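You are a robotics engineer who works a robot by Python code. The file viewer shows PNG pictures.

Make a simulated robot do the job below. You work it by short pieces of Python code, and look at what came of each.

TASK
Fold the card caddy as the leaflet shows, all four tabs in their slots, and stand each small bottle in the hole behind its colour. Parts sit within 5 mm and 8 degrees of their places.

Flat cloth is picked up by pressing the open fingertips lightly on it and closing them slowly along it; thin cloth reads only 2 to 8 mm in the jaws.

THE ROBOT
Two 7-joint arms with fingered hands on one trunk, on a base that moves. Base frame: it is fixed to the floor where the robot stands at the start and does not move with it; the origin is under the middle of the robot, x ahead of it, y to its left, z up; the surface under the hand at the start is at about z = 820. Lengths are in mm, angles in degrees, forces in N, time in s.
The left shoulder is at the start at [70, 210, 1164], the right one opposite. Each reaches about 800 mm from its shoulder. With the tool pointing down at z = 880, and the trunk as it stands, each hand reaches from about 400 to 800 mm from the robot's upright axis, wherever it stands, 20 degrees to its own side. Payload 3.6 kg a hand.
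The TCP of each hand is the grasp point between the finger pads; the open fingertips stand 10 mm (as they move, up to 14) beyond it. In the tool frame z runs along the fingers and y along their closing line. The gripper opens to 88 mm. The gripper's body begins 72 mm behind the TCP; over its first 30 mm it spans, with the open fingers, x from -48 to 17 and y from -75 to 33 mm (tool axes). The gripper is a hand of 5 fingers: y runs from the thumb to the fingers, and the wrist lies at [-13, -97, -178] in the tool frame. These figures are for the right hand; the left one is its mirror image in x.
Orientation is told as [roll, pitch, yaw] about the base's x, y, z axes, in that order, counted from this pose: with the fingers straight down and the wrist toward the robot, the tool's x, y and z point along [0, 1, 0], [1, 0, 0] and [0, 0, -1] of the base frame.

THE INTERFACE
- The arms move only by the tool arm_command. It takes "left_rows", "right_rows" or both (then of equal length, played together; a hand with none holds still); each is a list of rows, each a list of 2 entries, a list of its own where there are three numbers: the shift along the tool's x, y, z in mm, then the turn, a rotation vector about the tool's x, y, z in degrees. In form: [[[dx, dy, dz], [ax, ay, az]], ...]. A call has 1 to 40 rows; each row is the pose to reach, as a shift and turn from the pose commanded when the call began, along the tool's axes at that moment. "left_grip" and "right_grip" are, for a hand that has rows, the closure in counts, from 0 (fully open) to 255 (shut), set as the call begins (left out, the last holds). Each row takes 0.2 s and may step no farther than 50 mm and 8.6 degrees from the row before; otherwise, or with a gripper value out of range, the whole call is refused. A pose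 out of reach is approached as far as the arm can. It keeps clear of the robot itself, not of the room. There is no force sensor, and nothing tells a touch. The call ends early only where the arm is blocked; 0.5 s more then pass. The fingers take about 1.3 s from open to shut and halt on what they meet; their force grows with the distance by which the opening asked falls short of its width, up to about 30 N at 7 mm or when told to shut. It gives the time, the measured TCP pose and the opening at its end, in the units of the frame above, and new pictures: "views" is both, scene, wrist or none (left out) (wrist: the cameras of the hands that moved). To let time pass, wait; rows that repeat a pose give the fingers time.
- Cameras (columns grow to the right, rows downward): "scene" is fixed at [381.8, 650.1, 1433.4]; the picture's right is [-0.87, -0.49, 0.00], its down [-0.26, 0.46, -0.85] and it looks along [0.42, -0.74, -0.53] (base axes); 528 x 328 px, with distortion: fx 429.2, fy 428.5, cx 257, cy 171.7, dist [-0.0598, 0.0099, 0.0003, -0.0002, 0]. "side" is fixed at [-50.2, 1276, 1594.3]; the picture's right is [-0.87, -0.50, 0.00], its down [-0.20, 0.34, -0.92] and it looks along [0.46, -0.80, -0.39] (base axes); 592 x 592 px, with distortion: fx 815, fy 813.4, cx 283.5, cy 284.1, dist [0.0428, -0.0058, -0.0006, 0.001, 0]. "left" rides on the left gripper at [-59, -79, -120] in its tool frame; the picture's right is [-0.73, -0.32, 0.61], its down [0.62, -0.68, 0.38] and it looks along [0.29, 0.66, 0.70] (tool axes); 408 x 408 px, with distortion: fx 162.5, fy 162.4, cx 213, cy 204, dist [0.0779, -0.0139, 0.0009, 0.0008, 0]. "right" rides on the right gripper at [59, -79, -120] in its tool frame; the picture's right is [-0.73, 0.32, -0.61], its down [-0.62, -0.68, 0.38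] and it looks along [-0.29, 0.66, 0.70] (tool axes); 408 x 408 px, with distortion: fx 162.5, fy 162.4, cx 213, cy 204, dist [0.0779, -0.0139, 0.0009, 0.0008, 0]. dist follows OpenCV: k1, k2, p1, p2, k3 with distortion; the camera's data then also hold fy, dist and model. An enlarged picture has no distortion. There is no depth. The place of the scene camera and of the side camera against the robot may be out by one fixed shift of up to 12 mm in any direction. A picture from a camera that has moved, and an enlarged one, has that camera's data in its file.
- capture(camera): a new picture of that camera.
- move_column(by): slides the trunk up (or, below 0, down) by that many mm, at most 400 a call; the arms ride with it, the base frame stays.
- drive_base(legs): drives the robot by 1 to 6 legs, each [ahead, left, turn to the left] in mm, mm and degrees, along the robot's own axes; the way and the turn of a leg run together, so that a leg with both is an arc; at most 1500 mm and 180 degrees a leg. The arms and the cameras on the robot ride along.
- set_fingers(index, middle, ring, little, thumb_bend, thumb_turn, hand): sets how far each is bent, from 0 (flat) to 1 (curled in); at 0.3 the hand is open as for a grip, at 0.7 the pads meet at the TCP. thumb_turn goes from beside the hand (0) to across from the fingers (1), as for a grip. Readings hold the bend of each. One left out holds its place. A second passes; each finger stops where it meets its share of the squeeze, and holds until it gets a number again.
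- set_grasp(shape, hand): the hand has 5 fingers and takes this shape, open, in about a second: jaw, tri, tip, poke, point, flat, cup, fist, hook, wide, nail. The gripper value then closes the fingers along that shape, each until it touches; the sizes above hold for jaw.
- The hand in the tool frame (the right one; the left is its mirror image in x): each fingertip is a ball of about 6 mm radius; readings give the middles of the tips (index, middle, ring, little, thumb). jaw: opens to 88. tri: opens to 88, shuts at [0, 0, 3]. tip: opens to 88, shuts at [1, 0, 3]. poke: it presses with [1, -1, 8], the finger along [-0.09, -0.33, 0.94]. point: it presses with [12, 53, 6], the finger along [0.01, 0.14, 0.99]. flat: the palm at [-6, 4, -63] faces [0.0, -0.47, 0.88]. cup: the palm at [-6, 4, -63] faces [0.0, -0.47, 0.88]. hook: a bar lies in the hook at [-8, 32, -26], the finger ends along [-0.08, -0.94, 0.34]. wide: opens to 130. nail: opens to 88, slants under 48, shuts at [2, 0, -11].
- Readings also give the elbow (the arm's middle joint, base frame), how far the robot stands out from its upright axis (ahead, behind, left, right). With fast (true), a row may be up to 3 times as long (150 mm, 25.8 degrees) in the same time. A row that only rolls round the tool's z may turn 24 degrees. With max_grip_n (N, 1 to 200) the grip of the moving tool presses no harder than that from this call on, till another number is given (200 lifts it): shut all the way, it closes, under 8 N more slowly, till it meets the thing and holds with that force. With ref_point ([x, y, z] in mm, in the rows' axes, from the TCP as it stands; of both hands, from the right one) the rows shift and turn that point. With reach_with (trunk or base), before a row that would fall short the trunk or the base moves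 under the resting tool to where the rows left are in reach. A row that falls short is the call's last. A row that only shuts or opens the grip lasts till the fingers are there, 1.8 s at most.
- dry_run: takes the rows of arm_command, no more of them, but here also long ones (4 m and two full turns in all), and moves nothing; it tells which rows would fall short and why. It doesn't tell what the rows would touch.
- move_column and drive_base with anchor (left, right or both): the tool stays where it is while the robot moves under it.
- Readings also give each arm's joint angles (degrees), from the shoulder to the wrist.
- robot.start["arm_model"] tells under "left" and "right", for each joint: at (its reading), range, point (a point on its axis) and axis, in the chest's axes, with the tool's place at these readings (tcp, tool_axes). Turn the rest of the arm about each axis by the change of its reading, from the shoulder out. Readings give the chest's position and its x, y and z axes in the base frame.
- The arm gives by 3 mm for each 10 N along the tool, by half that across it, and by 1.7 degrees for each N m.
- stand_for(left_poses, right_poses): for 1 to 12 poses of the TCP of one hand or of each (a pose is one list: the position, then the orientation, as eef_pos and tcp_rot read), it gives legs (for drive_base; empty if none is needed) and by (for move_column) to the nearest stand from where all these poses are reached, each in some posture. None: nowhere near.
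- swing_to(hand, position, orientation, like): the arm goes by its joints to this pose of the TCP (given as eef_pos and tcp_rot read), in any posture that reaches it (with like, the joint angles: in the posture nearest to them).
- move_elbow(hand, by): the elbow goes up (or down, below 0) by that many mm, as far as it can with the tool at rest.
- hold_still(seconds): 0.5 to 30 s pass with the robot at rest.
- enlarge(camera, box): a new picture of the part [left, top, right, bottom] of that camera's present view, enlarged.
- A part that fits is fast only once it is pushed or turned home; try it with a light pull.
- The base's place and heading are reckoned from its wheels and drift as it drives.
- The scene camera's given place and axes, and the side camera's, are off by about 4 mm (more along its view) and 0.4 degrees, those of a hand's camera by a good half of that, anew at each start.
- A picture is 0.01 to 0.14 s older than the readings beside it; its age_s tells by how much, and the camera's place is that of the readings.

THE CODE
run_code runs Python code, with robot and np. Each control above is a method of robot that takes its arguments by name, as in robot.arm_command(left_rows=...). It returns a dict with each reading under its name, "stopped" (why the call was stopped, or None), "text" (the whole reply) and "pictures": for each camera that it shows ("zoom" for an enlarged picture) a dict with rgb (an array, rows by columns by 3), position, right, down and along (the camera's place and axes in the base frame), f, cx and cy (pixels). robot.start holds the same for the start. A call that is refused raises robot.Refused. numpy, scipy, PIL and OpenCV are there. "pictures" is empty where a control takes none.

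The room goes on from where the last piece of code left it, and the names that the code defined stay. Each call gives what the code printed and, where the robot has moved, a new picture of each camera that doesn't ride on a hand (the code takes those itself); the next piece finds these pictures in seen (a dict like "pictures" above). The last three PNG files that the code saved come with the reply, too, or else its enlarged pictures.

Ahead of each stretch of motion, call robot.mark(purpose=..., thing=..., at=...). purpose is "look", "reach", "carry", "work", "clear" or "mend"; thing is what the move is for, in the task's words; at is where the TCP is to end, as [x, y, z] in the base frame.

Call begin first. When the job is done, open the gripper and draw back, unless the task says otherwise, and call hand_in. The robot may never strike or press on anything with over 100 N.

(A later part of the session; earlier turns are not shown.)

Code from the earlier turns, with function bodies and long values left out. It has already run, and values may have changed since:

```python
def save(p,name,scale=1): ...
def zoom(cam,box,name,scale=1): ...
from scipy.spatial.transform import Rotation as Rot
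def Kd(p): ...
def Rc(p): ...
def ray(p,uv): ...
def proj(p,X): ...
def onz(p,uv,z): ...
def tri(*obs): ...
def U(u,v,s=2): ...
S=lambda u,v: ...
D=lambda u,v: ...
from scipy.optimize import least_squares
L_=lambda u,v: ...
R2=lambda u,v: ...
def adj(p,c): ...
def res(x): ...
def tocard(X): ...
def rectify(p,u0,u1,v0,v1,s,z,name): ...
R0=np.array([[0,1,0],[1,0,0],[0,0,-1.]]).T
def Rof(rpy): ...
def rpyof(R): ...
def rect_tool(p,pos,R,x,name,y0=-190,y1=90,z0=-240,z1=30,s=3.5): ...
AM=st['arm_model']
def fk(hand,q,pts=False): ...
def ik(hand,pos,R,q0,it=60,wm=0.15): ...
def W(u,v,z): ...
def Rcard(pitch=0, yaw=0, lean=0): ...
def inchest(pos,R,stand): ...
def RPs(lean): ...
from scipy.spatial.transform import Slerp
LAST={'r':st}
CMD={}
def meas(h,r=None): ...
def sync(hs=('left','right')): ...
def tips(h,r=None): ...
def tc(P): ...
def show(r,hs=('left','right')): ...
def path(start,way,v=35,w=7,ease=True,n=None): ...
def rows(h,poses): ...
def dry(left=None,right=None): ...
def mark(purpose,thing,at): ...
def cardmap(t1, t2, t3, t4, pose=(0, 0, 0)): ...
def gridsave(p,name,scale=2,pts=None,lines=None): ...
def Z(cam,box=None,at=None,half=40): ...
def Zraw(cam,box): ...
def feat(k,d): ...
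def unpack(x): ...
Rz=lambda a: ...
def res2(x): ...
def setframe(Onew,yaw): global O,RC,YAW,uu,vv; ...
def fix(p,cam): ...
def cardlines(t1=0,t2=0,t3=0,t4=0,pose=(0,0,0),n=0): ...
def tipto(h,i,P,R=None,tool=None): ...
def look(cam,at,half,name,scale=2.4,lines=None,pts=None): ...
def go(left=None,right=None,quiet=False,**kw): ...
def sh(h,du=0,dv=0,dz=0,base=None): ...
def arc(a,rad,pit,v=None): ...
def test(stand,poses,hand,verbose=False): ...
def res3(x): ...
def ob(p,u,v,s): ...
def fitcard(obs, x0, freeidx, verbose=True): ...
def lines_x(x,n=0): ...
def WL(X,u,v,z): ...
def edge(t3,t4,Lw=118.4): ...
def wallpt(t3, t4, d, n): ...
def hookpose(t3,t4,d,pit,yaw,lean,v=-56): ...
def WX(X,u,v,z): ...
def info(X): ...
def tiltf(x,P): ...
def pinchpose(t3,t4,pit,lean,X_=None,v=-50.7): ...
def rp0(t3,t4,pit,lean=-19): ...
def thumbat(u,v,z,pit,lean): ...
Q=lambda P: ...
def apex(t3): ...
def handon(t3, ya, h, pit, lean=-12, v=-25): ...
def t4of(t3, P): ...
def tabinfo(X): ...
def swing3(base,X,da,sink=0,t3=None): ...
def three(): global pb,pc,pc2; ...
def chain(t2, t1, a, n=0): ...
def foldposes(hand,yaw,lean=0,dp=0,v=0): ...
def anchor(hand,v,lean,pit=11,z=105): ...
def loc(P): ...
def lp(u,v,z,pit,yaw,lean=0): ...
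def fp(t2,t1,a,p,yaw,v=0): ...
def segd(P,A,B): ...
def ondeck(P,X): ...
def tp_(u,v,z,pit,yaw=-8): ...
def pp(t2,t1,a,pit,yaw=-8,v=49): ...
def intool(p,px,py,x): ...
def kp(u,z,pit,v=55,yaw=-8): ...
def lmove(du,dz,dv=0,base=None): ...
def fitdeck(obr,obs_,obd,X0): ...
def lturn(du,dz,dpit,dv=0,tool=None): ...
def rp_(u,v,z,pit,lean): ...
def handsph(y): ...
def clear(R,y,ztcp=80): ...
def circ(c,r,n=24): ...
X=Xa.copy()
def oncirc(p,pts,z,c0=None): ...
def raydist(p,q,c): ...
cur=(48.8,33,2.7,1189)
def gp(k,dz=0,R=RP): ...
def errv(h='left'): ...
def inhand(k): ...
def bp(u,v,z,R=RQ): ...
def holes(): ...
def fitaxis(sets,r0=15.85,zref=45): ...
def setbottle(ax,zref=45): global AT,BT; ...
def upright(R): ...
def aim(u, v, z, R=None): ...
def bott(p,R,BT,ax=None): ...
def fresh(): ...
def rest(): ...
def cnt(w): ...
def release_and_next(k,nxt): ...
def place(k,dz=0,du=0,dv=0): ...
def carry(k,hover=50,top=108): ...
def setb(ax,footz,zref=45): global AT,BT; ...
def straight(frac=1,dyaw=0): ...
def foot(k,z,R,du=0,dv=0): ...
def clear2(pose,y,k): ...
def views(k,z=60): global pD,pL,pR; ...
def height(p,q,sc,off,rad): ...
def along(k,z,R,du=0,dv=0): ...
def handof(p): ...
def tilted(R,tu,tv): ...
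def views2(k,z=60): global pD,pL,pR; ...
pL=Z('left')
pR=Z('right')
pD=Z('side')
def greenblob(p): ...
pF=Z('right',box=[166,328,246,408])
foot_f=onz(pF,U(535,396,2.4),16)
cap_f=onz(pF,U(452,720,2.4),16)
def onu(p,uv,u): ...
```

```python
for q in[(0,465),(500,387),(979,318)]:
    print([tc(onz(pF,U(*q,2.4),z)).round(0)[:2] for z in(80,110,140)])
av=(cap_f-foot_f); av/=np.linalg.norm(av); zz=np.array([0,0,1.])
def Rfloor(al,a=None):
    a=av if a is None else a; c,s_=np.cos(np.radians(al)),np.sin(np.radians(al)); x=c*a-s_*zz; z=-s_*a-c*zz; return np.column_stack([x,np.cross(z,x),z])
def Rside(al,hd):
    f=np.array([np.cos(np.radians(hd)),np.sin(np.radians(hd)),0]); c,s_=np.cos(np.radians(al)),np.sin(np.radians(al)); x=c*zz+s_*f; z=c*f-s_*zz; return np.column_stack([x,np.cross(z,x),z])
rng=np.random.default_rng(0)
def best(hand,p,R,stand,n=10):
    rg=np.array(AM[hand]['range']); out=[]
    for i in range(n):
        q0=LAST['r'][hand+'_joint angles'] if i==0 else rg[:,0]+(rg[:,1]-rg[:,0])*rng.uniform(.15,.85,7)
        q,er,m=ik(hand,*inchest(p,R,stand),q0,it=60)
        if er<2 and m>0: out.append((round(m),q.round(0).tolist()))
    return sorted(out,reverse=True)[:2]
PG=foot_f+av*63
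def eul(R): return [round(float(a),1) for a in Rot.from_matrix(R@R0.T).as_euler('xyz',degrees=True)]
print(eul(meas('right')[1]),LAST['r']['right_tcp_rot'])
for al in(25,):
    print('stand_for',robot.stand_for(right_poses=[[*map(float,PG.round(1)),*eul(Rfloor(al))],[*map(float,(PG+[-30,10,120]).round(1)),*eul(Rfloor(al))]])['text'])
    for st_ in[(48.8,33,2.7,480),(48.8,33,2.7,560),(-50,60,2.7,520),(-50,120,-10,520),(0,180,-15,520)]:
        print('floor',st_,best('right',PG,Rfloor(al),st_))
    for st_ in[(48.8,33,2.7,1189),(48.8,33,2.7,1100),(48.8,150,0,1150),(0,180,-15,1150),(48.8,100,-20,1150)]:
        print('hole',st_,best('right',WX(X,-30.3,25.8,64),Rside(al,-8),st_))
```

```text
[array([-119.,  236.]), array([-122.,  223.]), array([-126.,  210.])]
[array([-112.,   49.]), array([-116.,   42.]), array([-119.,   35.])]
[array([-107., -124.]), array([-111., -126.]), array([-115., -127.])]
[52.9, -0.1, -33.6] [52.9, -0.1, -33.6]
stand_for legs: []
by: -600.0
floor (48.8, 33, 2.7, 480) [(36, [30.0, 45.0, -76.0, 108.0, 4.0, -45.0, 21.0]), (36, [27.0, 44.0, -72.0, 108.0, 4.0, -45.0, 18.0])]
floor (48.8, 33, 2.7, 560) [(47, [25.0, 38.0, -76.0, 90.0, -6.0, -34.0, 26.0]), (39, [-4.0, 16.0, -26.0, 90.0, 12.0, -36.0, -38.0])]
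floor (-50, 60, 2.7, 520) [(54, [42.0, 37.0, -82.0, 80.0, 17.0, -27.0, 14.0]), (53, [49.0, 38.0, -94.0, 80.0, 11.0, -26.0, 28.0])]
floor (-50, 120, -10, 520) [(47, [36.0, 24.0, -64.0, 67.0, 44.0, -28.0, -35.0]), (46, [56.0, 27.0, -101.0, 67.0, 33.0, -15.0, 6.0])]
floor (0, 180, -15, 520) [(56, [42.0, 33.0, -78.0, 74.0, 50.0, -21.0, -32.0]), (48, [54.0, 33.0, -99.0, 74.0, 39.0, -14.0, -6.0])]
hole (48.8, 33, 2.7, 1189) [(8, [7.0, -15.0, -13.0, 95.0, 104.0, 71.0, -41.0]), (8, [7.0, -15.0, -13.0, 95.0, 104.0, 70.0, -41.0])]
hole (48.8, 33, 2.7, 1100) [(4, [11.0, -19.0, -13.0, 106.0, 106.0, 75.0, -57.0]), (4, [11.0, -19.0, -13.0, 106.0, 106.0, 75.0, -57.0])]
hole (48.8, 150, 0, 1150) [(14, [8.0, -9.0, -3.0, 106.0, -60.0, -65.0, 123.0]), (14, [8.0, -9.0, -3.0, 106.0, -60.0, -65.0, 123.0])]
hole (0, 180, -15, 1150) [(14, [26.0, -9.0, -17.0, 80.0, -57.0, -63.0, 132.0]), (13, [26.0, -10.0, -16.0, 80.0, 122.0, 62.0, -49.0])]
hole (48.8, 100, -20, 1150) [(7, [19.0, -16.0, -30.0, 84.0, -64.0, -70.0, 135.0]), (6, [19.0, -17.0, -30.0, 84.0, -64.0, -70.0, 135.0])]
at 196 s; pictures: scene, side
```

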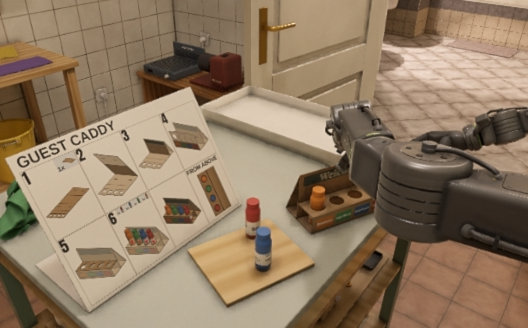

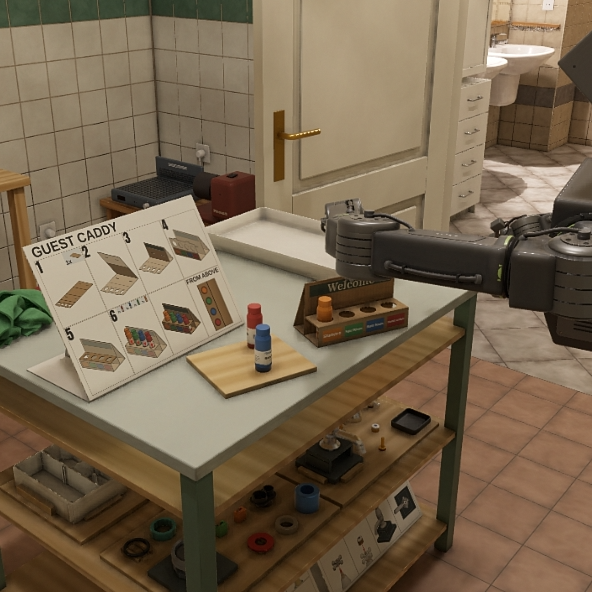

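```python
for al in(25,35,42):
    for hd in(0,8,16):
        print(al,hd,best('right',WX(X,-30.3,25.8,64),Rside(al,hd),cur,6)[:1])
for al,hd in[(30,8),(38,8)]:
    R=Rside(al,hd)
    dry(right=[(WX(X,-70,-60,140),R),(WX(X,-30.3,25.8,120),R),(WX(X,-30.3,25.8,64),R)])
```

```text
25 0 [(12, [4.0, -11.0, -15.0, 100.0, 112.0, 66.0, -46.0])]
25 8 [(17, [2.0, -6.0, -15.0, 105.0, -59.0, -60.0, 128.0])]
25 16 [(23, [0.0, -0.0, -15.0, 108.0, 131.0, 56.0, -57.0])]
35 0 [(9, [7.0, -14.0, -12.0, 102.0, -63.0, -71.0, 120.0])]
35 8 [(13, [5.0, -10.0, -12.0, 106.0, -54.0, -67.0, 114.0])]
35 16 [(17, [3.0, -5.0, -12.0, 109.0, -44.0, -64.0, 108.0])]
42 0 [(6, [10.0, -17.0, -9.0, 101.0, -61.0, -75.0, 111.0])]
42 8 [(9, [8.0, -13.0, -10.0, 106.0, -53.0, -72.0, 105.0])]
42 16 [(11, [6.0, -8.0, -10.0, 109.0, -43.0, -70.0, 99.0])]
every row is in reach
right fingertips at the last pose, as now bent (base frame): [[627.0, -166.0, 888.0], [620.0, -168.0, 876.0], [612.0, -169.0, 865.0], [594.0, -168.0, 861.0], [613.0, -80.0, 884.0]]
right hand would fall short: row 2 (row 2: the arm would meet the robot's body; short by 6.0 mm and 0.0 degrees; another posture of the arm reaches the last pose; with reach_with the robot looks for a place from which the rows are in reach)
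right fingertips at the last pose, as now bent (base frame): [[627.0, -166.0, 888.0], [619.0, -168.0, 877.0], [609.0, -170.0, 867.0], [591.0, -168.0, 865.0], [612.0, -80.0, 884.0]]
at 196 s; pictures: scene, side
```

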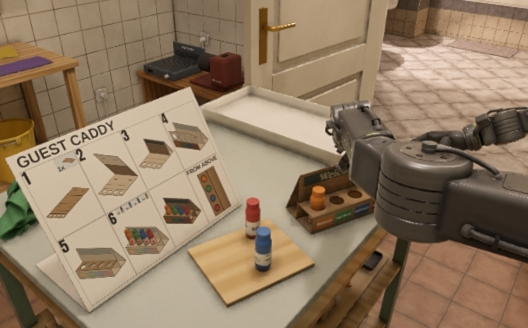

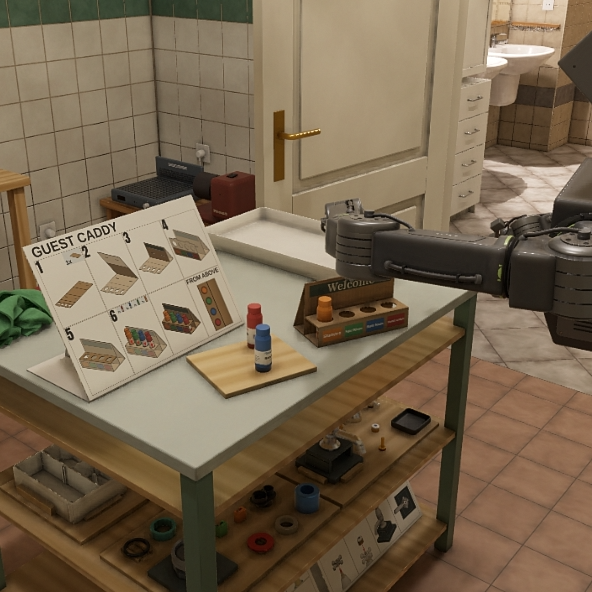

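```python
RF=Rfloor(25); PG=foot_f+av*61
Lpark=(np.array([485.,265,990]),Rcard(0,-72,-12))
Rpre=(np.array([447.,-50,890]),RF)
print(tc(Lpark[0]),tc(Rpre[0]),tc(PG))
pl,Rl=CMD['left']; pr_,Rr_=CMD['right']
Rm=Slerp([0,1],Rot.from_matrix([Rr_,RF]))([0.35]).as_matrix()[0]
wl=[(pl+[-45,45,30],Rl),Lpark]
wr=[(np.array([440.,-235,935]),Rm),Rpre]
n=max(len(path(CMD['left'],wl,v=32,w=6.5)),len(path(CMD['right'],wr,v=32,w=6.5))); print(n)
al_=path(CMD['left'],wl,n=n,v=32,w=6.5); ar_=path(CMD['right'],wr,n=n,v=32,w=6.5)
print(test(cur,al_,'left'),test(cur,ar_,'right'))
r=dry(left=al_,right=ar_)
```

```text
[-238.6  403.   167.7] [-215.5   86.6   67.7] [-164.3   73.1 -806.3]
22
[25. 27. 30. 32. 31. 31. 31. 31. 31. 30. 30. 30. 28. 26. 25. 24. 24. 24. 24. 25. 24. 24.] [17. 15. 14. 12. 10.  9.  7.  5.  4.  3.  2.  1. -0. -1. -1. -1. -0.  0.  1.  2.  4.  5.]
right hand would fall short: row 13, 14, 15, 16, 17, 18 (row 13: joint 4 at its end (1 is at the shoulder); short by 7.0 mm and 3.0 degrees; another posture of the arm reaches the last pose; with reach_with the robot looks for a place from which the rows are in reach)
left fingertips at the last pose, as now bent (base frame): [[480.0, 261.0, 985.0], [493.0, 265.0, 988.0], [495.0, 272.0, 1042.0], [502.0, 274.0, 1049.0], [485.0, 266.0, 987.0]]
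right fingertips at the last pose, as now bent (base frame): [[469.0, -12.0, 884.0], [480.0, -18.0, 890.0], [490.0, -25.0, 898.0], [493.0, -31.0, 915.0], [426.0, -88.0, 886.0]]
at 196 s; pictures: scene, side
```

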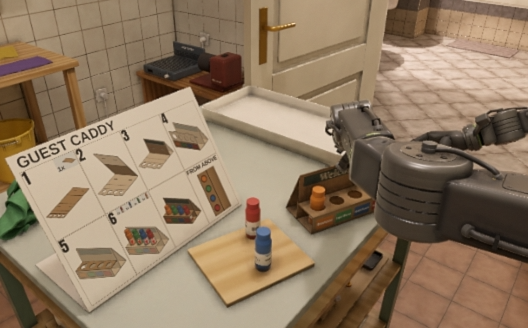

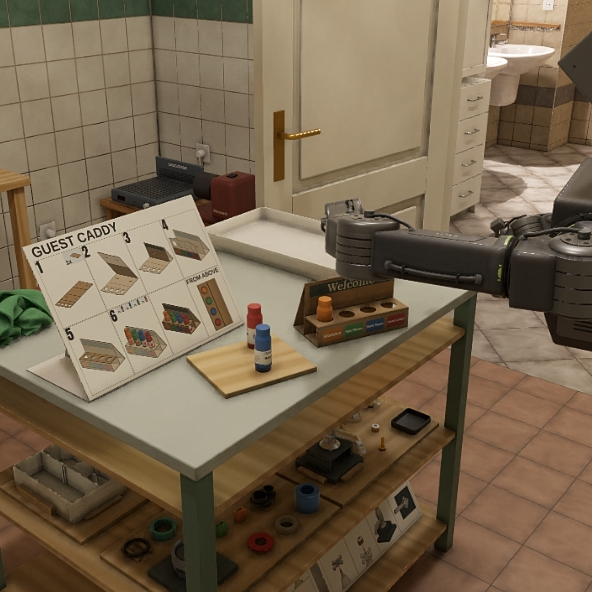

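```python
BOX=np.array([[x,y,z] for x in(-48,20) for y in(-57,50) for z in(-109,-25)]+[[x,y,9] for x in(-15,15) for y in(-45,45)],float)
def edgegap(poses):
    out=[]
    for p,R in poses:
        P=np.array([tc(q) for q in p+BOX@R.T]); out.append(np.hypot(np.maximum(-122-P[:,0],0),np.maximum(P[:,2],0)).min())
    return np.round(out)
Rpre=(np.array([452.,-52,730]),RF)
Rm=Slerp([0,1],Rot.from_matrix([Rr_,RF]))([0.3,0.65]).as_matrix()
wr=[(np.array([448.,-240,885]),Rm[0]),(np.array([440.,-150,810]),Rm[1]),Rpre]
n=max(len(path(CMD['left'],wl,v=32,w=7.5)),len(path(CMD['right'],wr,v=32,w=7.5))); print(n)
al_=path(CMD['left'],wl,n=n,v=32,w=7.5); ar_=path(CMD['right'],wr,n=n,v=32,w=7.5)
print(test(cur,ar_,'right'),edgegap(ar_))
r=dry(left=al_,right=ar_)
```

```text
19
[17. 16. 15. 14. 14. 13. 13. 12. 12. 13. 14. 15. 16. 18. 20. 23. 25. 28. 30.] [77. 78. 76. 72. 67. 61. 54. 45. 37. 31. 32. 30. 25. 25. 29. 31. 34. 37. 39.]
every row is in reach
left fingertips at the last pose, as now bent (base frame): [[480.0, 261.0, 985.0], [493.0, 265.0, 988.0], [495.0, 272.0, 1042.0], [502.0, 274.0, 1049.0], [485.0, 266.0, 987.0]]
right fingertips at the last pose, as now bent (base frame): [[474.0, -14.0, 724.0], [486.0, -21.0, 730.0], [495.0, -27.0, 738.0], [498.0, -33.0, 755.0], [431.0, -90.0, 726.0]]
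at 196 s; pictures: scene, side
```

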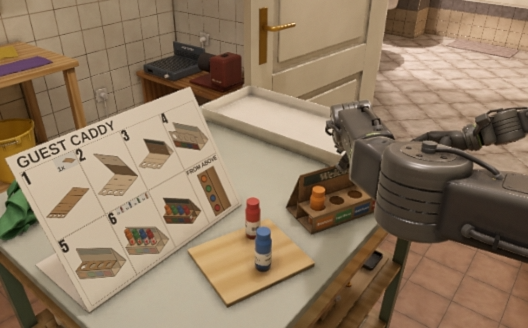

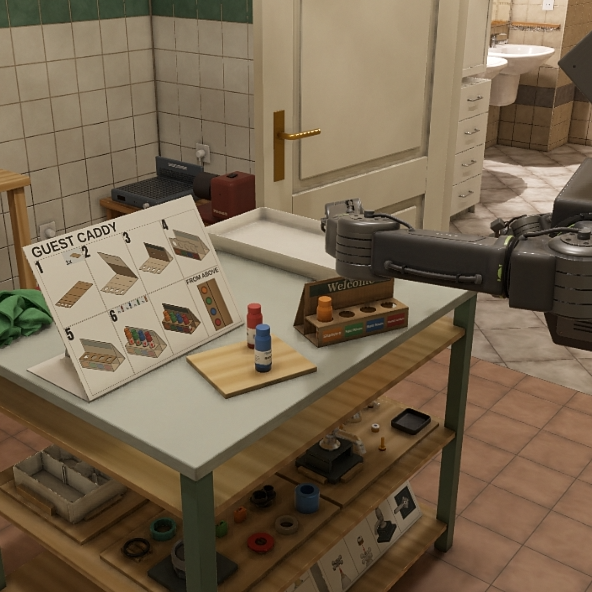

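```python
E=[tc(onz(pR,U(*q,2.4),819.6)).round(0) for q in[(0,762),(200,718),(410,668),(640,620)]]+[tc(onz(pL,U(*q,2.4),819.6)).round(0) for q in[(620,273),(800,372),(975,465)]]
print(E)
assert min(q[0] for q in E)>-135
mark('mend','green bottle',PG)
r=robot.set_grasp(shape='tri',hand='right'); LAST['r']=r
r=go(left=al_,right=ar_,right_grip=cnt(54),left_grip=cnt(42),max_grip_n=16)
print(r['left_elbow'],r['right_elbow'],r['stands out'])
def armgap(h,r=None):
    r=r or LAST['r']; t,Rt,P,A=fk(h,r[h+'_joint angles'],True); C=np.array(r['chest axes']); P=np.array(r['chest position'])+P@C
    return np.array([tc(q) for q in P]).round(0)
print(armgap('left'),armgap('right'))
pR=Z('right'); save(pR,'b.png',2.4); pL=Z('left'); save(pL,'a.png',2.4)
```

```text
[array([-129.,  181.,   -3.]), array([-125.,   57.,   -3.]), array([-118.,  -72.,   -3.]), array([-111., -213.,   -3.]), array([-117., -190.,   -3.]), array([-126.,  -11.,   -3.]), array([-129.,   63.,   -3.])]
t 201.8 stopped None
left tcp(card) [-238.6  402.3  167. ] open 42.2 q [ 102.   72. -108.  118.  110.  -48.  -53.] err [ 0.  -0.7 -0.7] [-0.   0.1 -0.1]
   tips tool [[-8.1, 27.6, 2.5], [6.3, 27.2, 2.6], [20.7, -5.7, -46.9], [31.2, -6.7, -51.8], [-0.3, -28.6, 2.9]] bend [0.51, 0.51, 0.95, 0.96, 0.51, 1.0]
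right tcp(card) [-209.5   86.9  -93.7] open 55.0 q [ 15.  42. -64. 114.  -2. -51.  14.] err [ 0.7  1.4 -1.4] [ 0.1 -0.  -0.1]
   tips tool [[6.8, 31.4, 3.9], [-7.2, 32.3, 3.4], [-20.9, -5.2, -45.6], [-31.3, -6.8, -52.0], [-0.1, -33.4, 3.7]] bend [0.46, 0.46, 0.95, 0.96, 0.45, 1.0]
[215.5, 533.8, 1206.8] [211.8, -354.8, 955.8] [488.0, 267.0, 563.0, 467.0]
[[-589.  247.  366.]
 [-606.  313.  366.]
 [-599.  405.  372.]
 [-553.  616.  382.]
 [-460.  592.  370.]
 [-294.  487.  345.]
 [-275.  458.  302.]] [[-522.  -29.  366.]
 [-506.  -95.  366.]
 [-473. -151.  300.]
 [-386. -257.  132.]
 [-351. -173.   96.]
 [-306.   19.   72.]
 [-276.   42.   33.]]
at 202 s; pictures: scene, side, b.png, a.png
```

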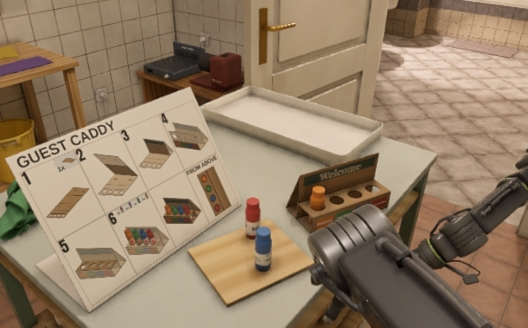

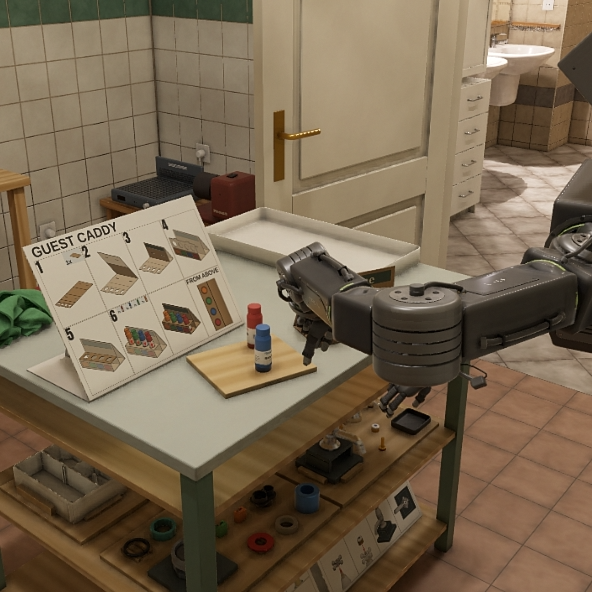

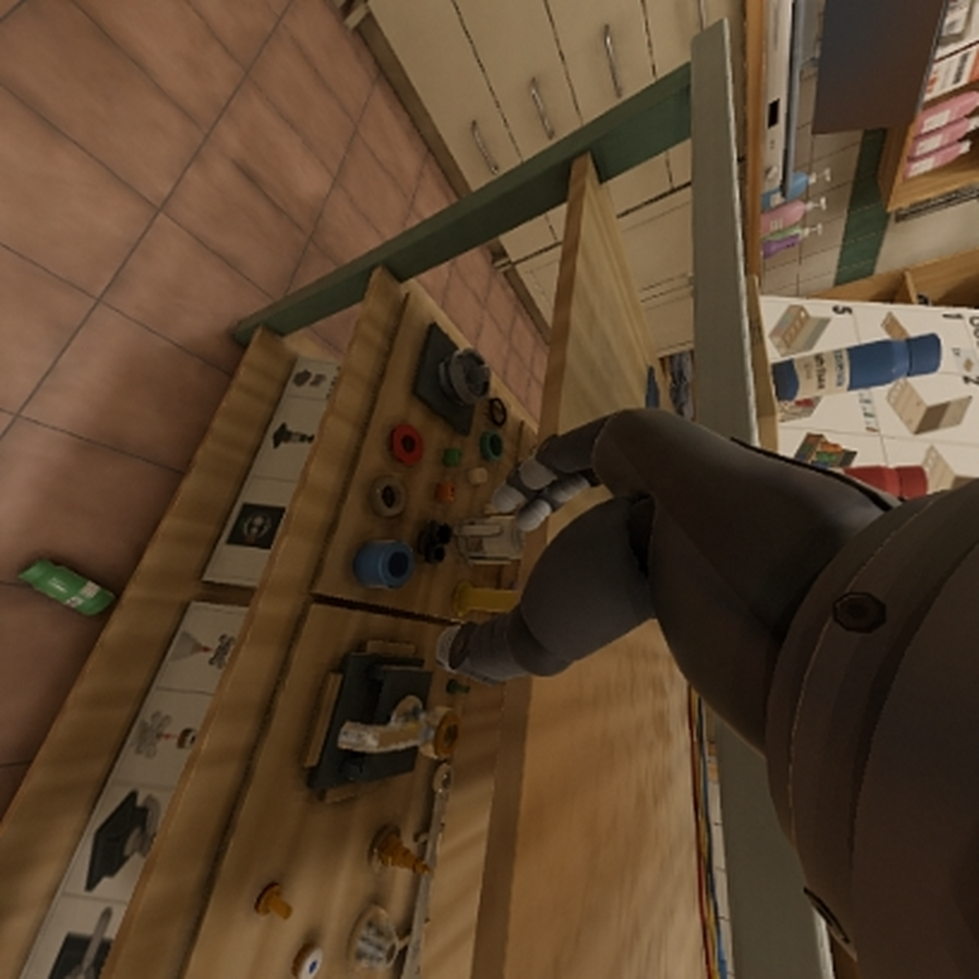

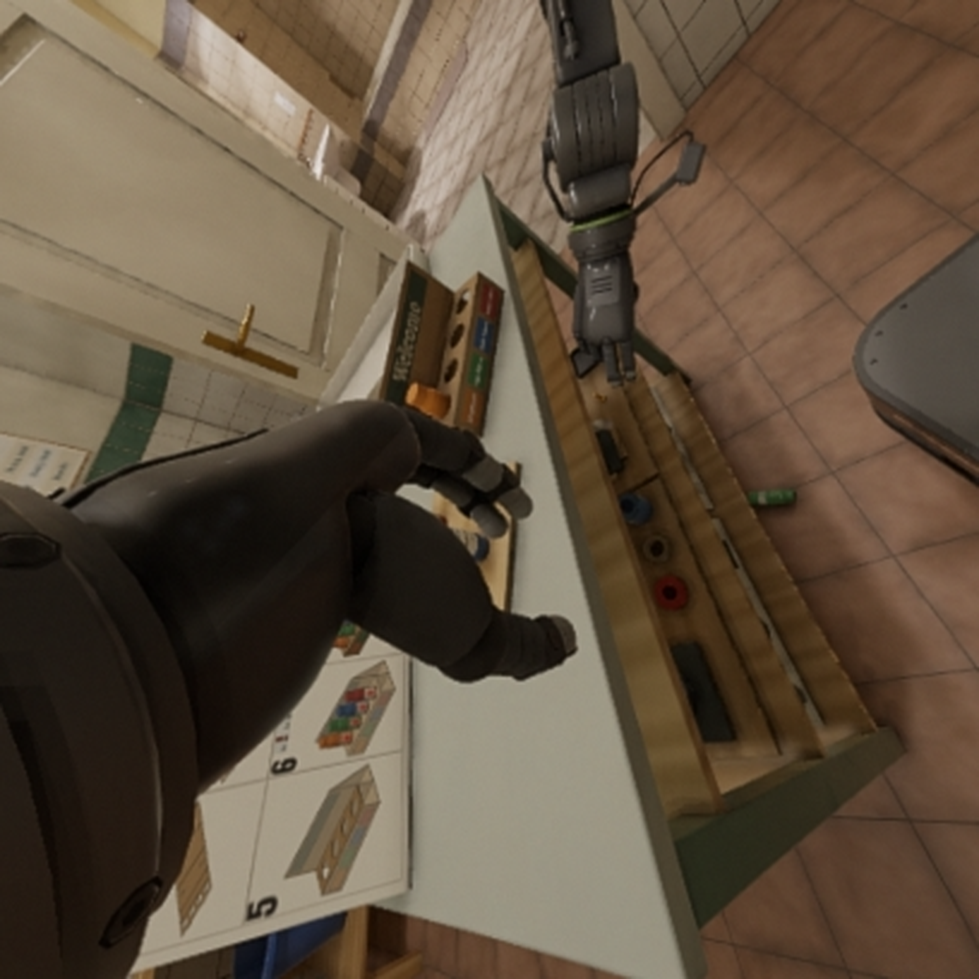

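```python
for z in(100,150,200,250,300):
    print(z,[onz(pL,U(*q,2.4),z).round(0)[:2] for q in[(979,235),(900,292),(855,360),(880,400),(979,455)]])
print('lower edge',onz(pL,U(979,492,2.4),30).round(0),onz(pL,U(885,422,2.4),30).round(0))
print('cam',pR['position'])
pF2=look('right',(foot_f+cap_f)/2,30,'b.png'); pF3=look('left',(foot_f+cap_f)/2,30,'a.png')
pb=Z('left',box=[318,90,408,215]); save(pb,'c.png',2.4)
```

```text
100 [array([ -13., -269.]), array([ 104., -273.]), array([ 227., -208.]), array([ 255., -107.]), array([237.,  62.])]
150 [array([   8., -239.]), array([ 118., -243.]), array([ 236., -181.]), array([262., -85.]), array([245.,  76.])]
200 [array([  28., -209.]), array([ 133., -212.]), array([ 244., -153.]), array([269., -62.]), array([253.,  90.])]
250 [array([  49., -178.]), array([ 148., -181.]), array([ 253., -126.]), array([276., -40.]), array([261., 103.])]
300 [array([  70., -148.]), array([ 163., -151.]), array([261., -99.]), array([283., -18.]), array([269., 117.])]
lower edge [267.  97.  30.] [269. -93.  30.]
cam [321.1 -62.  812.6]
at 202 s; pictures: b.png, a.png, c.png
```

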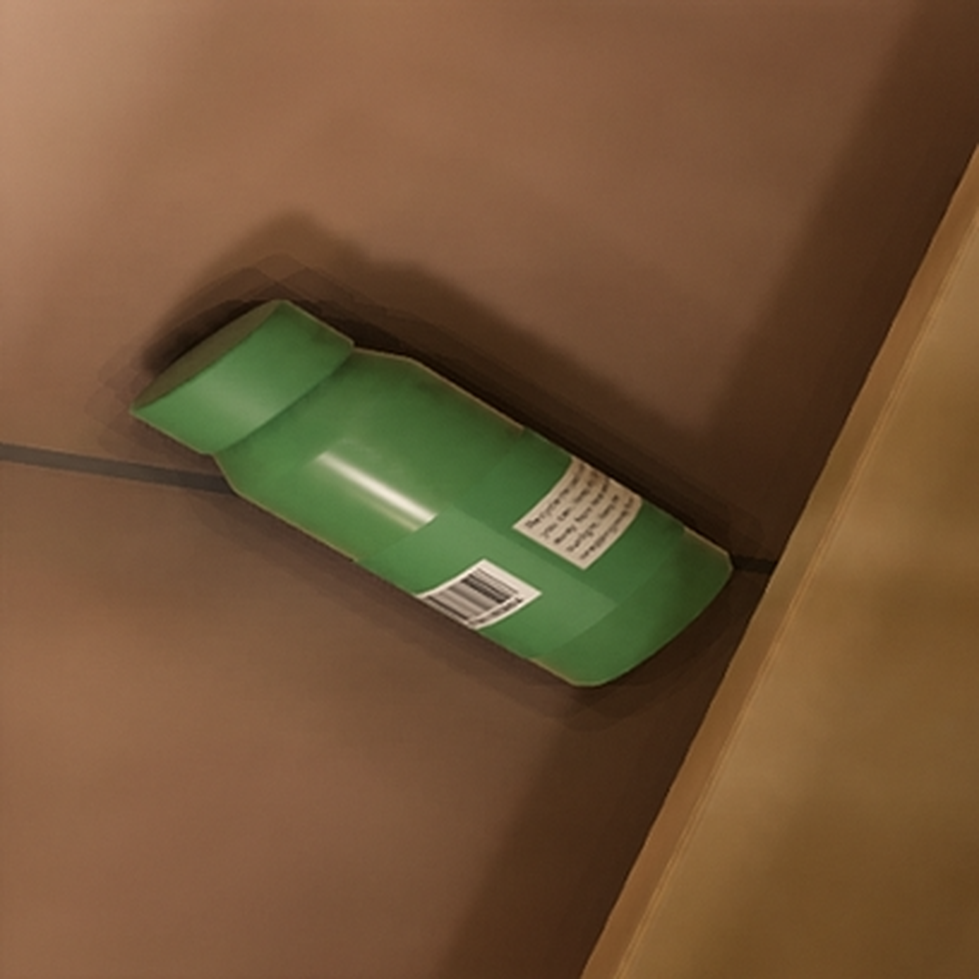

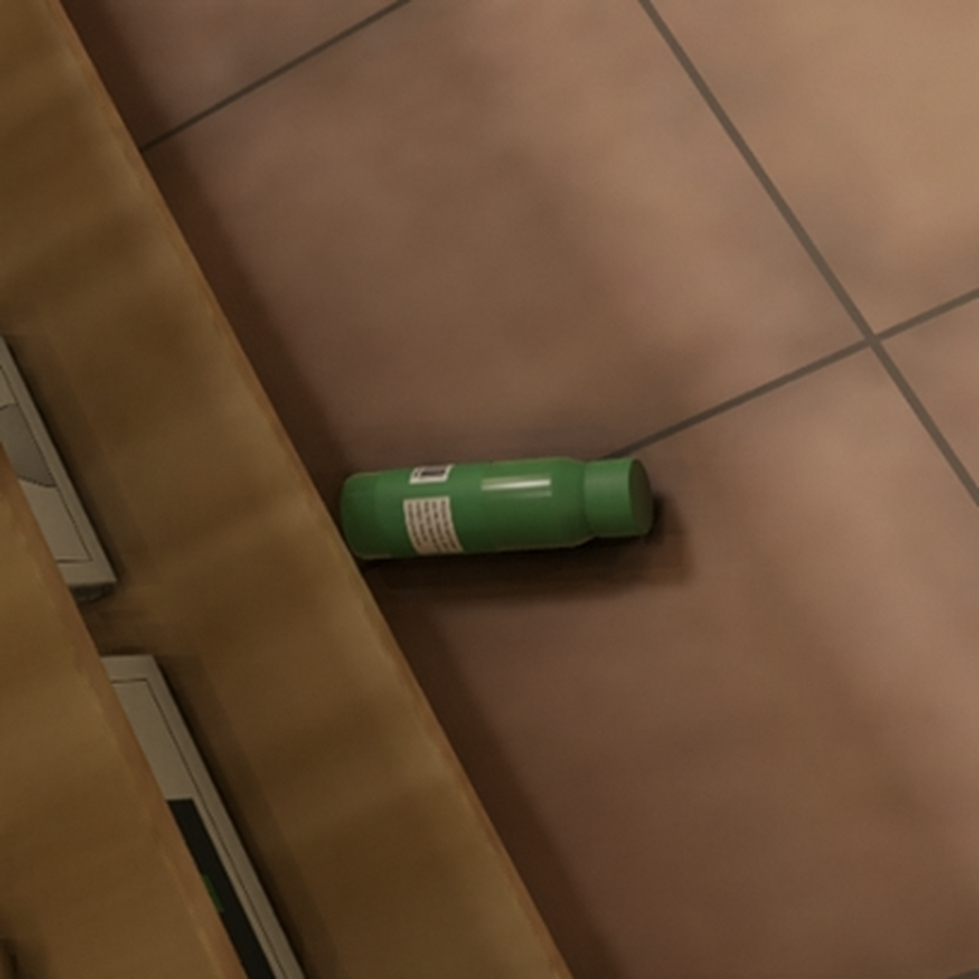

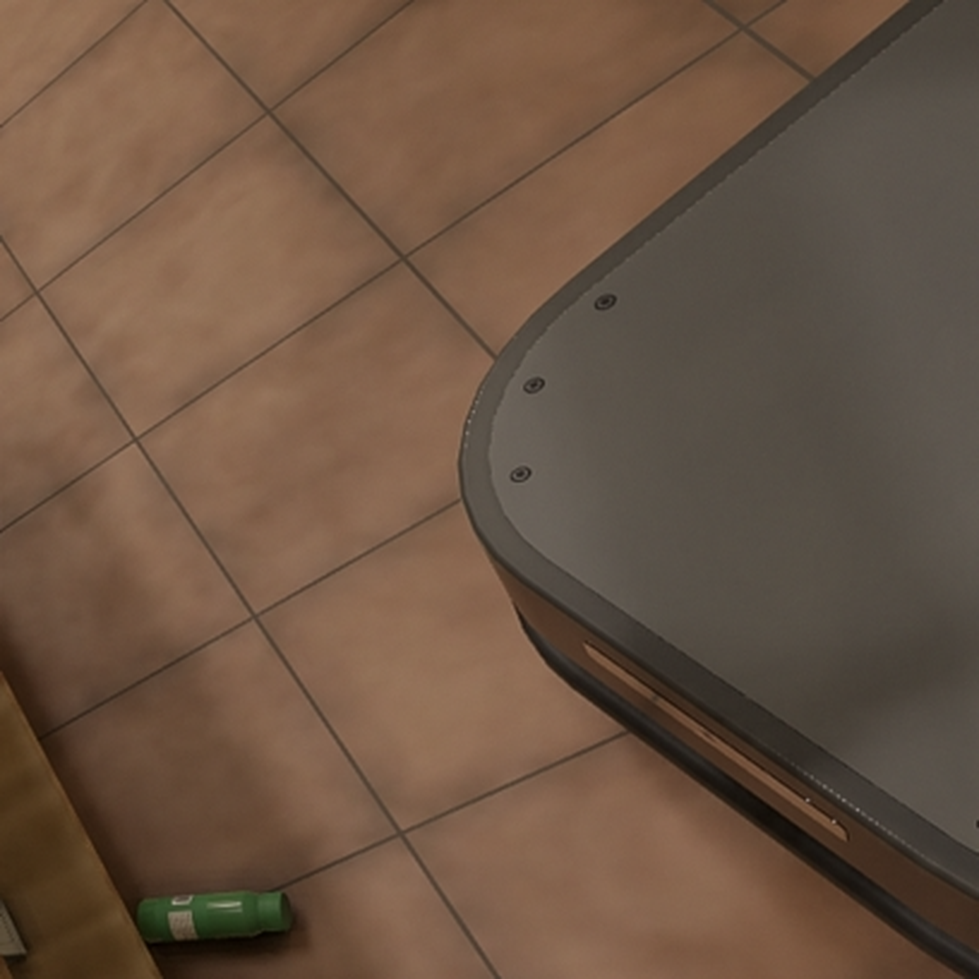

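```python
print(onz(pF2,U(205,357,2.4),16),onz(pF2,U(662,627,2.4),16),onz(pF3,U(641,497,2.4),16),onz(pF3,U(353,516,2.4),16))
print(best('right',PG,RF,(48.8,33,2.7,1189-555),4))
def column(by):
    r=robot.move_column(by=by); LAST['r']=r
    for h in CMD: CMD[h]=(CMD[h][0]+[0,0,by],CMD[h][1])
    print(r['stopped'],r['time'],r['chest position'],'err',errv('left').round(1),errv('right').round(1)); return r
r=column(-400)
if not r['stopped']: r=column(-155)
pR=Z('right'); gridsave(pR,'b.png',2.4,pts=[foot_f,cap_f]); pL=Z('left'); gridsave(pL,'a.png',2.4,pts=[foot_f,cap_f])
```

```text
[473.1 -59.1  16. ] [ 549.1 -108.2   16. ] [474.  -56.8  16. ] [ 550.  -106.5   16. ]
[(51, [20.0, 28.0, -72.0, 69.0, -17.0, -22.0, 31.0]), (49, [15.0, 26.0, -62.0, 69.0, -11.0, -20.0, 16.0])]
None 207.1 [49.5, 34.1, 788.2] err [-1.4  0.3  1.2] [-0.3 -1.2 -2.7]
None 209.5 [48.8, 33.0, 634.4] err [-0.8 -0.5  0.7] [ 0.3  0.2 -1.5]
at 209 s; pictures: scene, side, b.png, a.png
```

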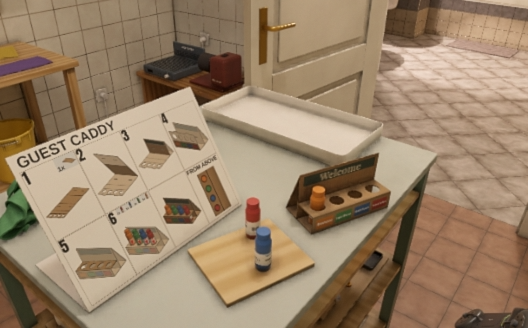

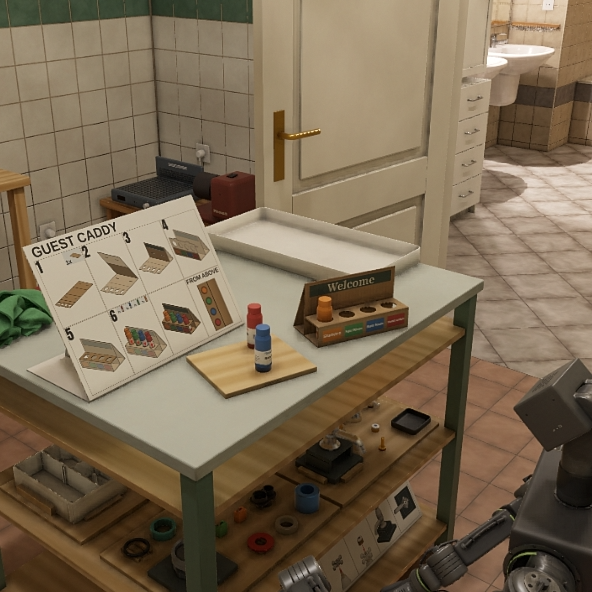

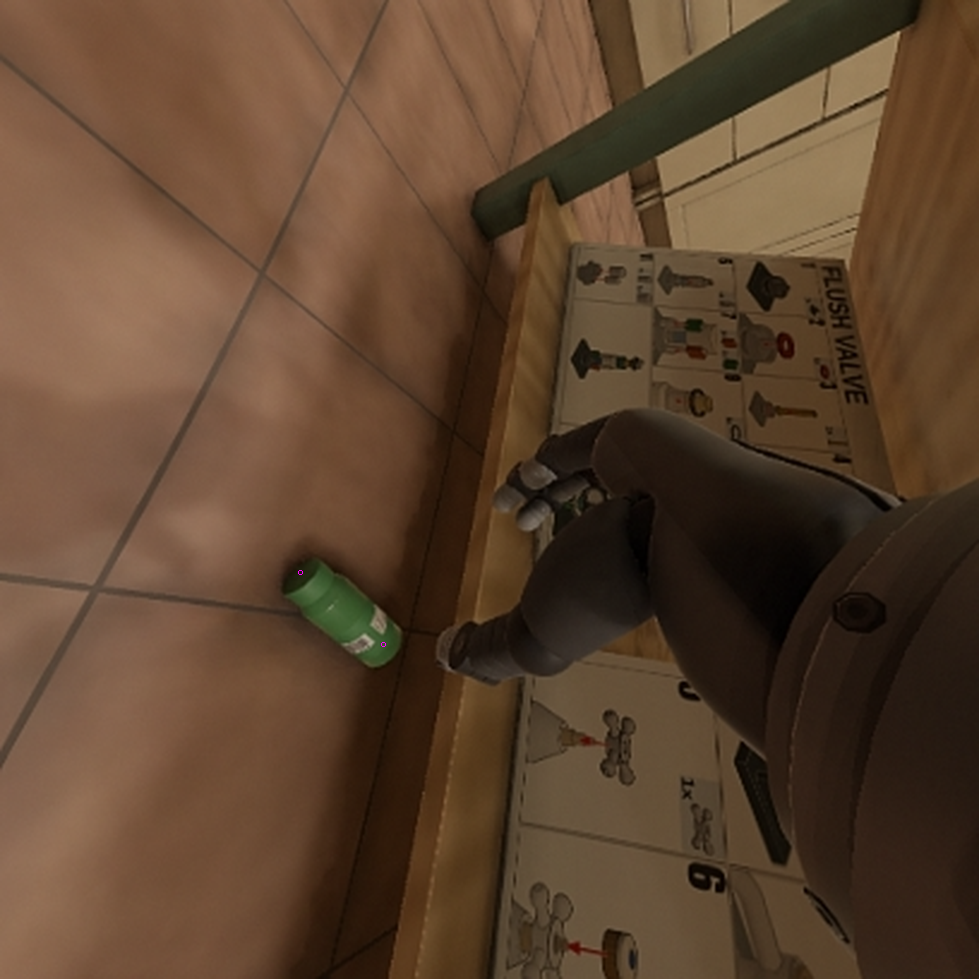

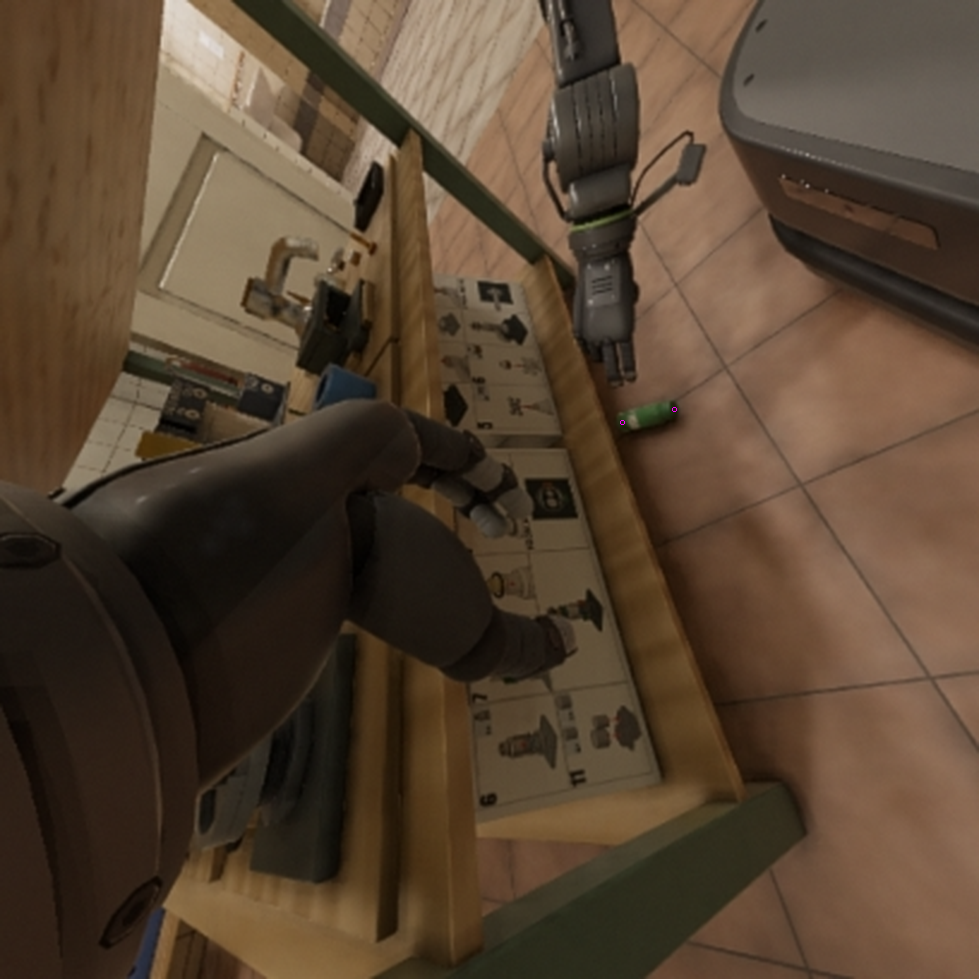

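```python
pF4=look('right',(foot_f+cap_f)/2,36,'b.png'); pF5=look('left',(foot_f+cap_f)/2,24,'a.png')
# bottom shelf's front edge: fit a horizontal line to rays from the views
rs_=[(pR,(500,378)),(pR,(452,620)),(pR,(400,915)),(pL,(640,490)),(pL,(700,690))]+[(pF,(0,465)),(pF,(979,318))]
def f(x): return [tc(onz(p,U(*q,2.4),x[0]))@[1,x[2],0]-x[1] for p,q in rs_]
sol=least_squares(f,[110,-115,0.04]); print(sol.x,sol.fun.round(1))
```

```text
[  83.1 -114.     0. ] [  1.2  -2.1   2.1 -10.8   5.7   0.5   3.4]
at 209 s; pictures: b.png, a.png
```

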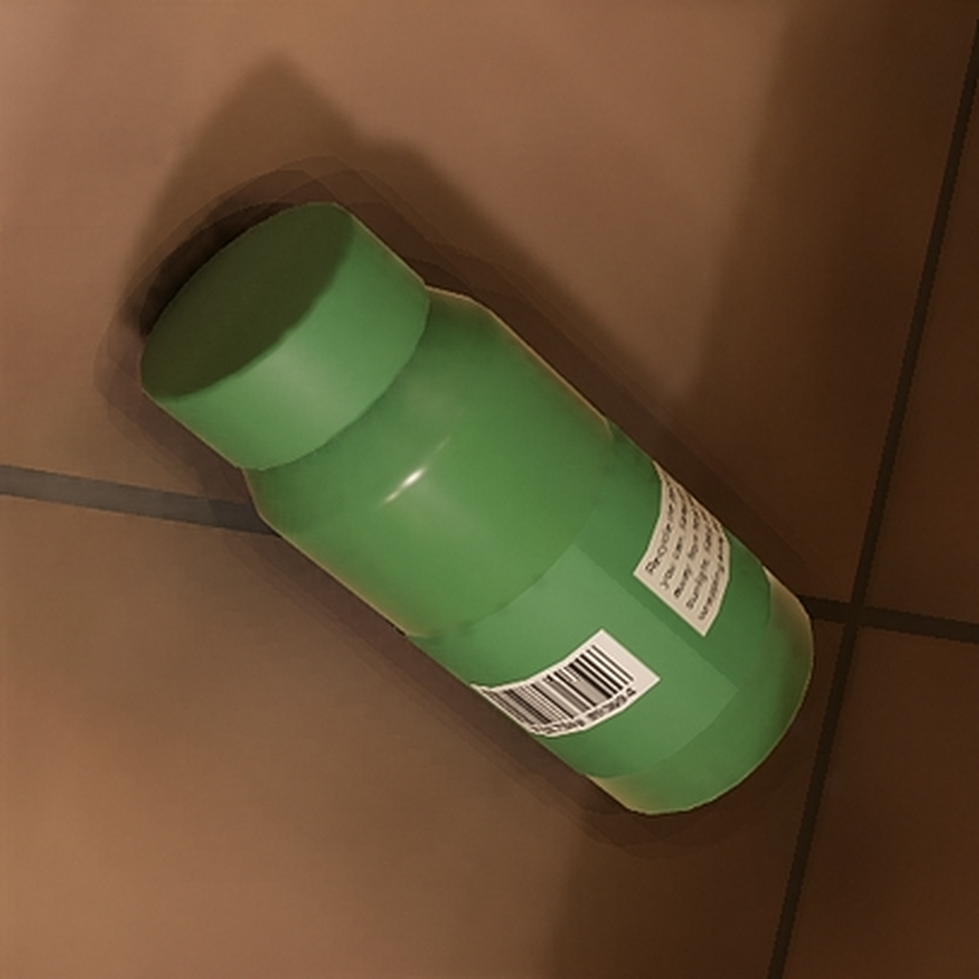

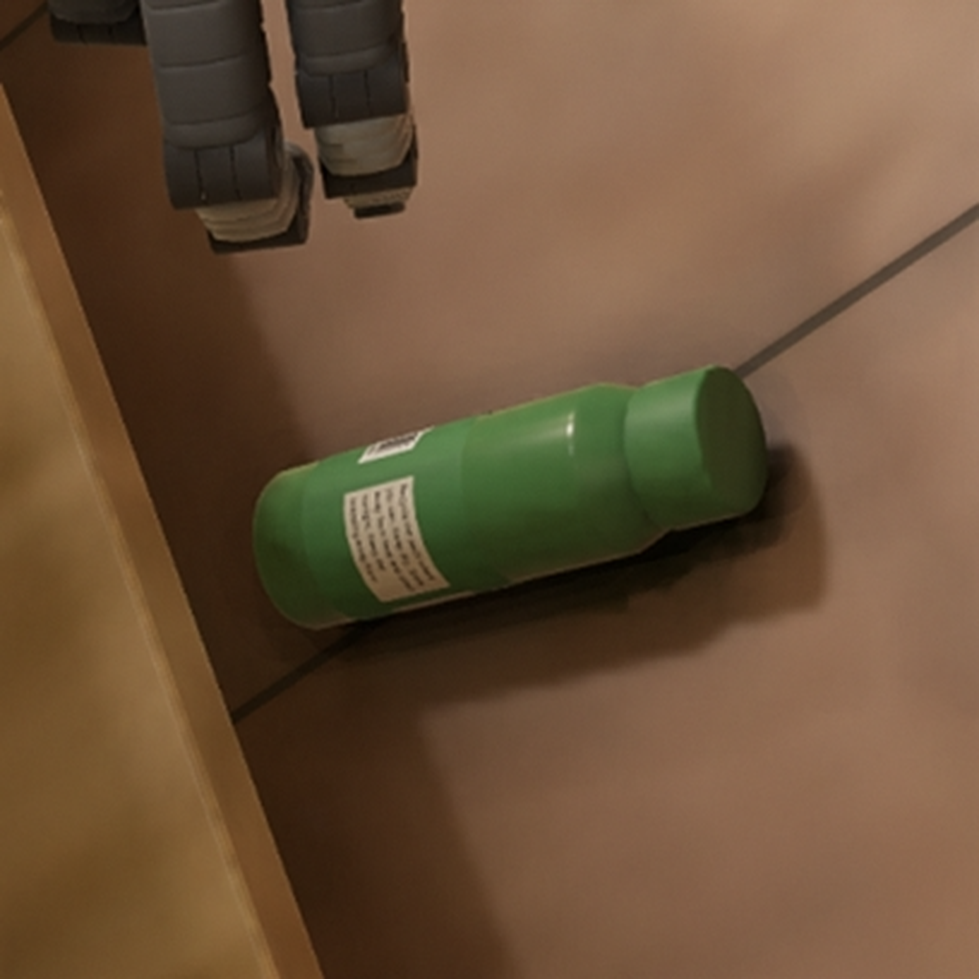

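```python
C,res=tri((pF4,U(248,301,2.4)),(pF5,U(731,440,2.4))); print(C,res,onz(pF4,U(248,301,2.4),16),onz(pF5,U(731,440,2.4),16))
sil=[(pF4,q) for q in[(500,319),(600,413),(700,505),(790,590),(290,543),(400,630),(520,725),(620,799)]]+[(pF5,q) for q in[(580,388),(480,416),(310,462),(620,556),(520,581),(335,626)]]
def f(x):
    a=np.array([np.cos(x[3]),np.sin(x[3]),0]); out=[]
    for p,q in sil:
        o,v=ray(p,U(*q,2.4)); n=np.cross(a,v); n/=np.linalg.norm(n); out.append(abs((o-x[:3])@n)-16.1)
    for p,q in[(pF4,(248,301)),(pF5,(731,440))]:
        o,v=ray(p,U(*q,2.4)); d=x[:3]-o; out+=list(d-(d@v)*v)
    return out
sol=least_squares(f,[*C,np.radians(147)]); print(sol.x[:3],np.degrees(sol.x[3]),sol.fun.round(1))
av=np.array([np.cos(sol.x[3]),np.sin(sol.x[3]),0]); capc=sol.x[:3].copy(); RF=Rfloor(25); PG=capc-av*(90.4-61)
print(PG,tc(PG))
Cs,rad=handsph(32); Cs=Cs*[-1,1,1]; P=np.array([tc(q) for q in PG+Cs@RF.T]); P[:,2]+=822.3
print('max u',(P[:,0]+rad).round(0)); print('min z',(P[:,2]-rad).round(0))
```

```text
[473.1 -60.   13.3] [1.1, 1.1] [472.6 -60.5  16. ] [471.8 -57.   16. ]
[473.  -59.8  13.8] 147.3863292379991 [-0.  -0.1  0.  -0.  -0.1 -0.   0.1 -0.3 -0.3 -0.2  0.3 -0.3 -0.1 -0.1 -0.7  0.7 -0.5  0.8 -0.7  0.6]
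[497.7 -75.6  13.8] [-160.8   71.2 -808.5]
max u [-146. -134. -165. -150. -156. -167. -175. -138. -144. -155. -163. -172. -181. -189. -142. -151. -136. -145. -138. -156. -173. -263. -205.]
min z [  3.   9.   5.  13.  30.  44.  58.  19.  36.  50.  64.  18.  39.  68.  41.  45.  52.  56.  75.  85.  73.  74. 131.]
at 209 s; pictures: none, as the robot has not moved
```

```python
PG[2]=15.5
way=[(PG-RF[:,2]*55,RF),(PG-RF[:,2]*18,RF),(PG,RF)]
a=path(CMD['right'],way,v=22); print(len(a))
r=dry(right=a)
if 'every row' in r['text']:
    mark('mend','green bottle',PG)
    r=go(right=a)
    pF4=Z('right',box=[130,170,270,310]); gridsave(pF4,'b.png',2.4,pts=tips('right')); pF5=look('left',PG,24,'a.png')
    print(tips('right').round(1))
```

```text
10
right hand would fall short: row 2, 3, 4, 5, 6, 7, 8, 9, 10 (row 2: the arm would meet the robot's body; short by 17.0 mm and 0.0 degrees; another posture of the arm reaches the last pose; with reach_with the robot looks for a place from which the rows are in reach)
right fingertips at the last pose, as now bent (base frame): [[511.0, -47.0, 7.0], [522.0, -53.0, 13.0], [494.0, -81.0, 64.0], [499.0, -85.0, 73.0], [481.0, -105.0, 11.0]]
at 209 s; pictures: scene, side
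```

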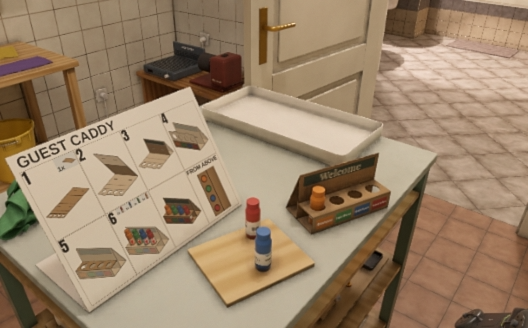

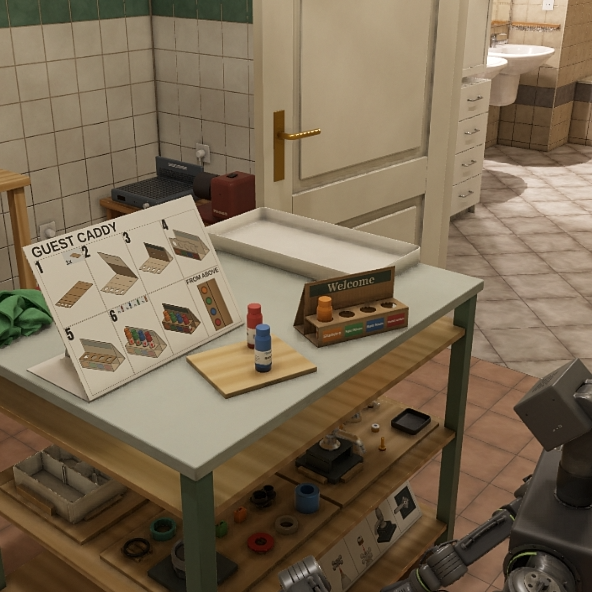

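```python
for al in(25,20):
    Rx=Rfloor(al)
    way=[(PG+[-6,3,140],Rx),(PG+[-2,1,70],Rx),(PG,Rx)]
    a=path(CMD['right'],way,v=22); print(al,len(a))
    r=robot.dry_run(right_rows=rows('right',a)); print(r['text'].split('\n')[0])
print(LAST['r']['right_elbow'],LAST['r']['right_joint angles'])
```

```text
25 11
every row is in reach
20 11
every row is in reach
[213.3, -356.4, 401.3] [15.9, 41.9, -64.4, 114.6, -1.6, -51.3, 14.7]
at 209 s; pictures: scene, side
```

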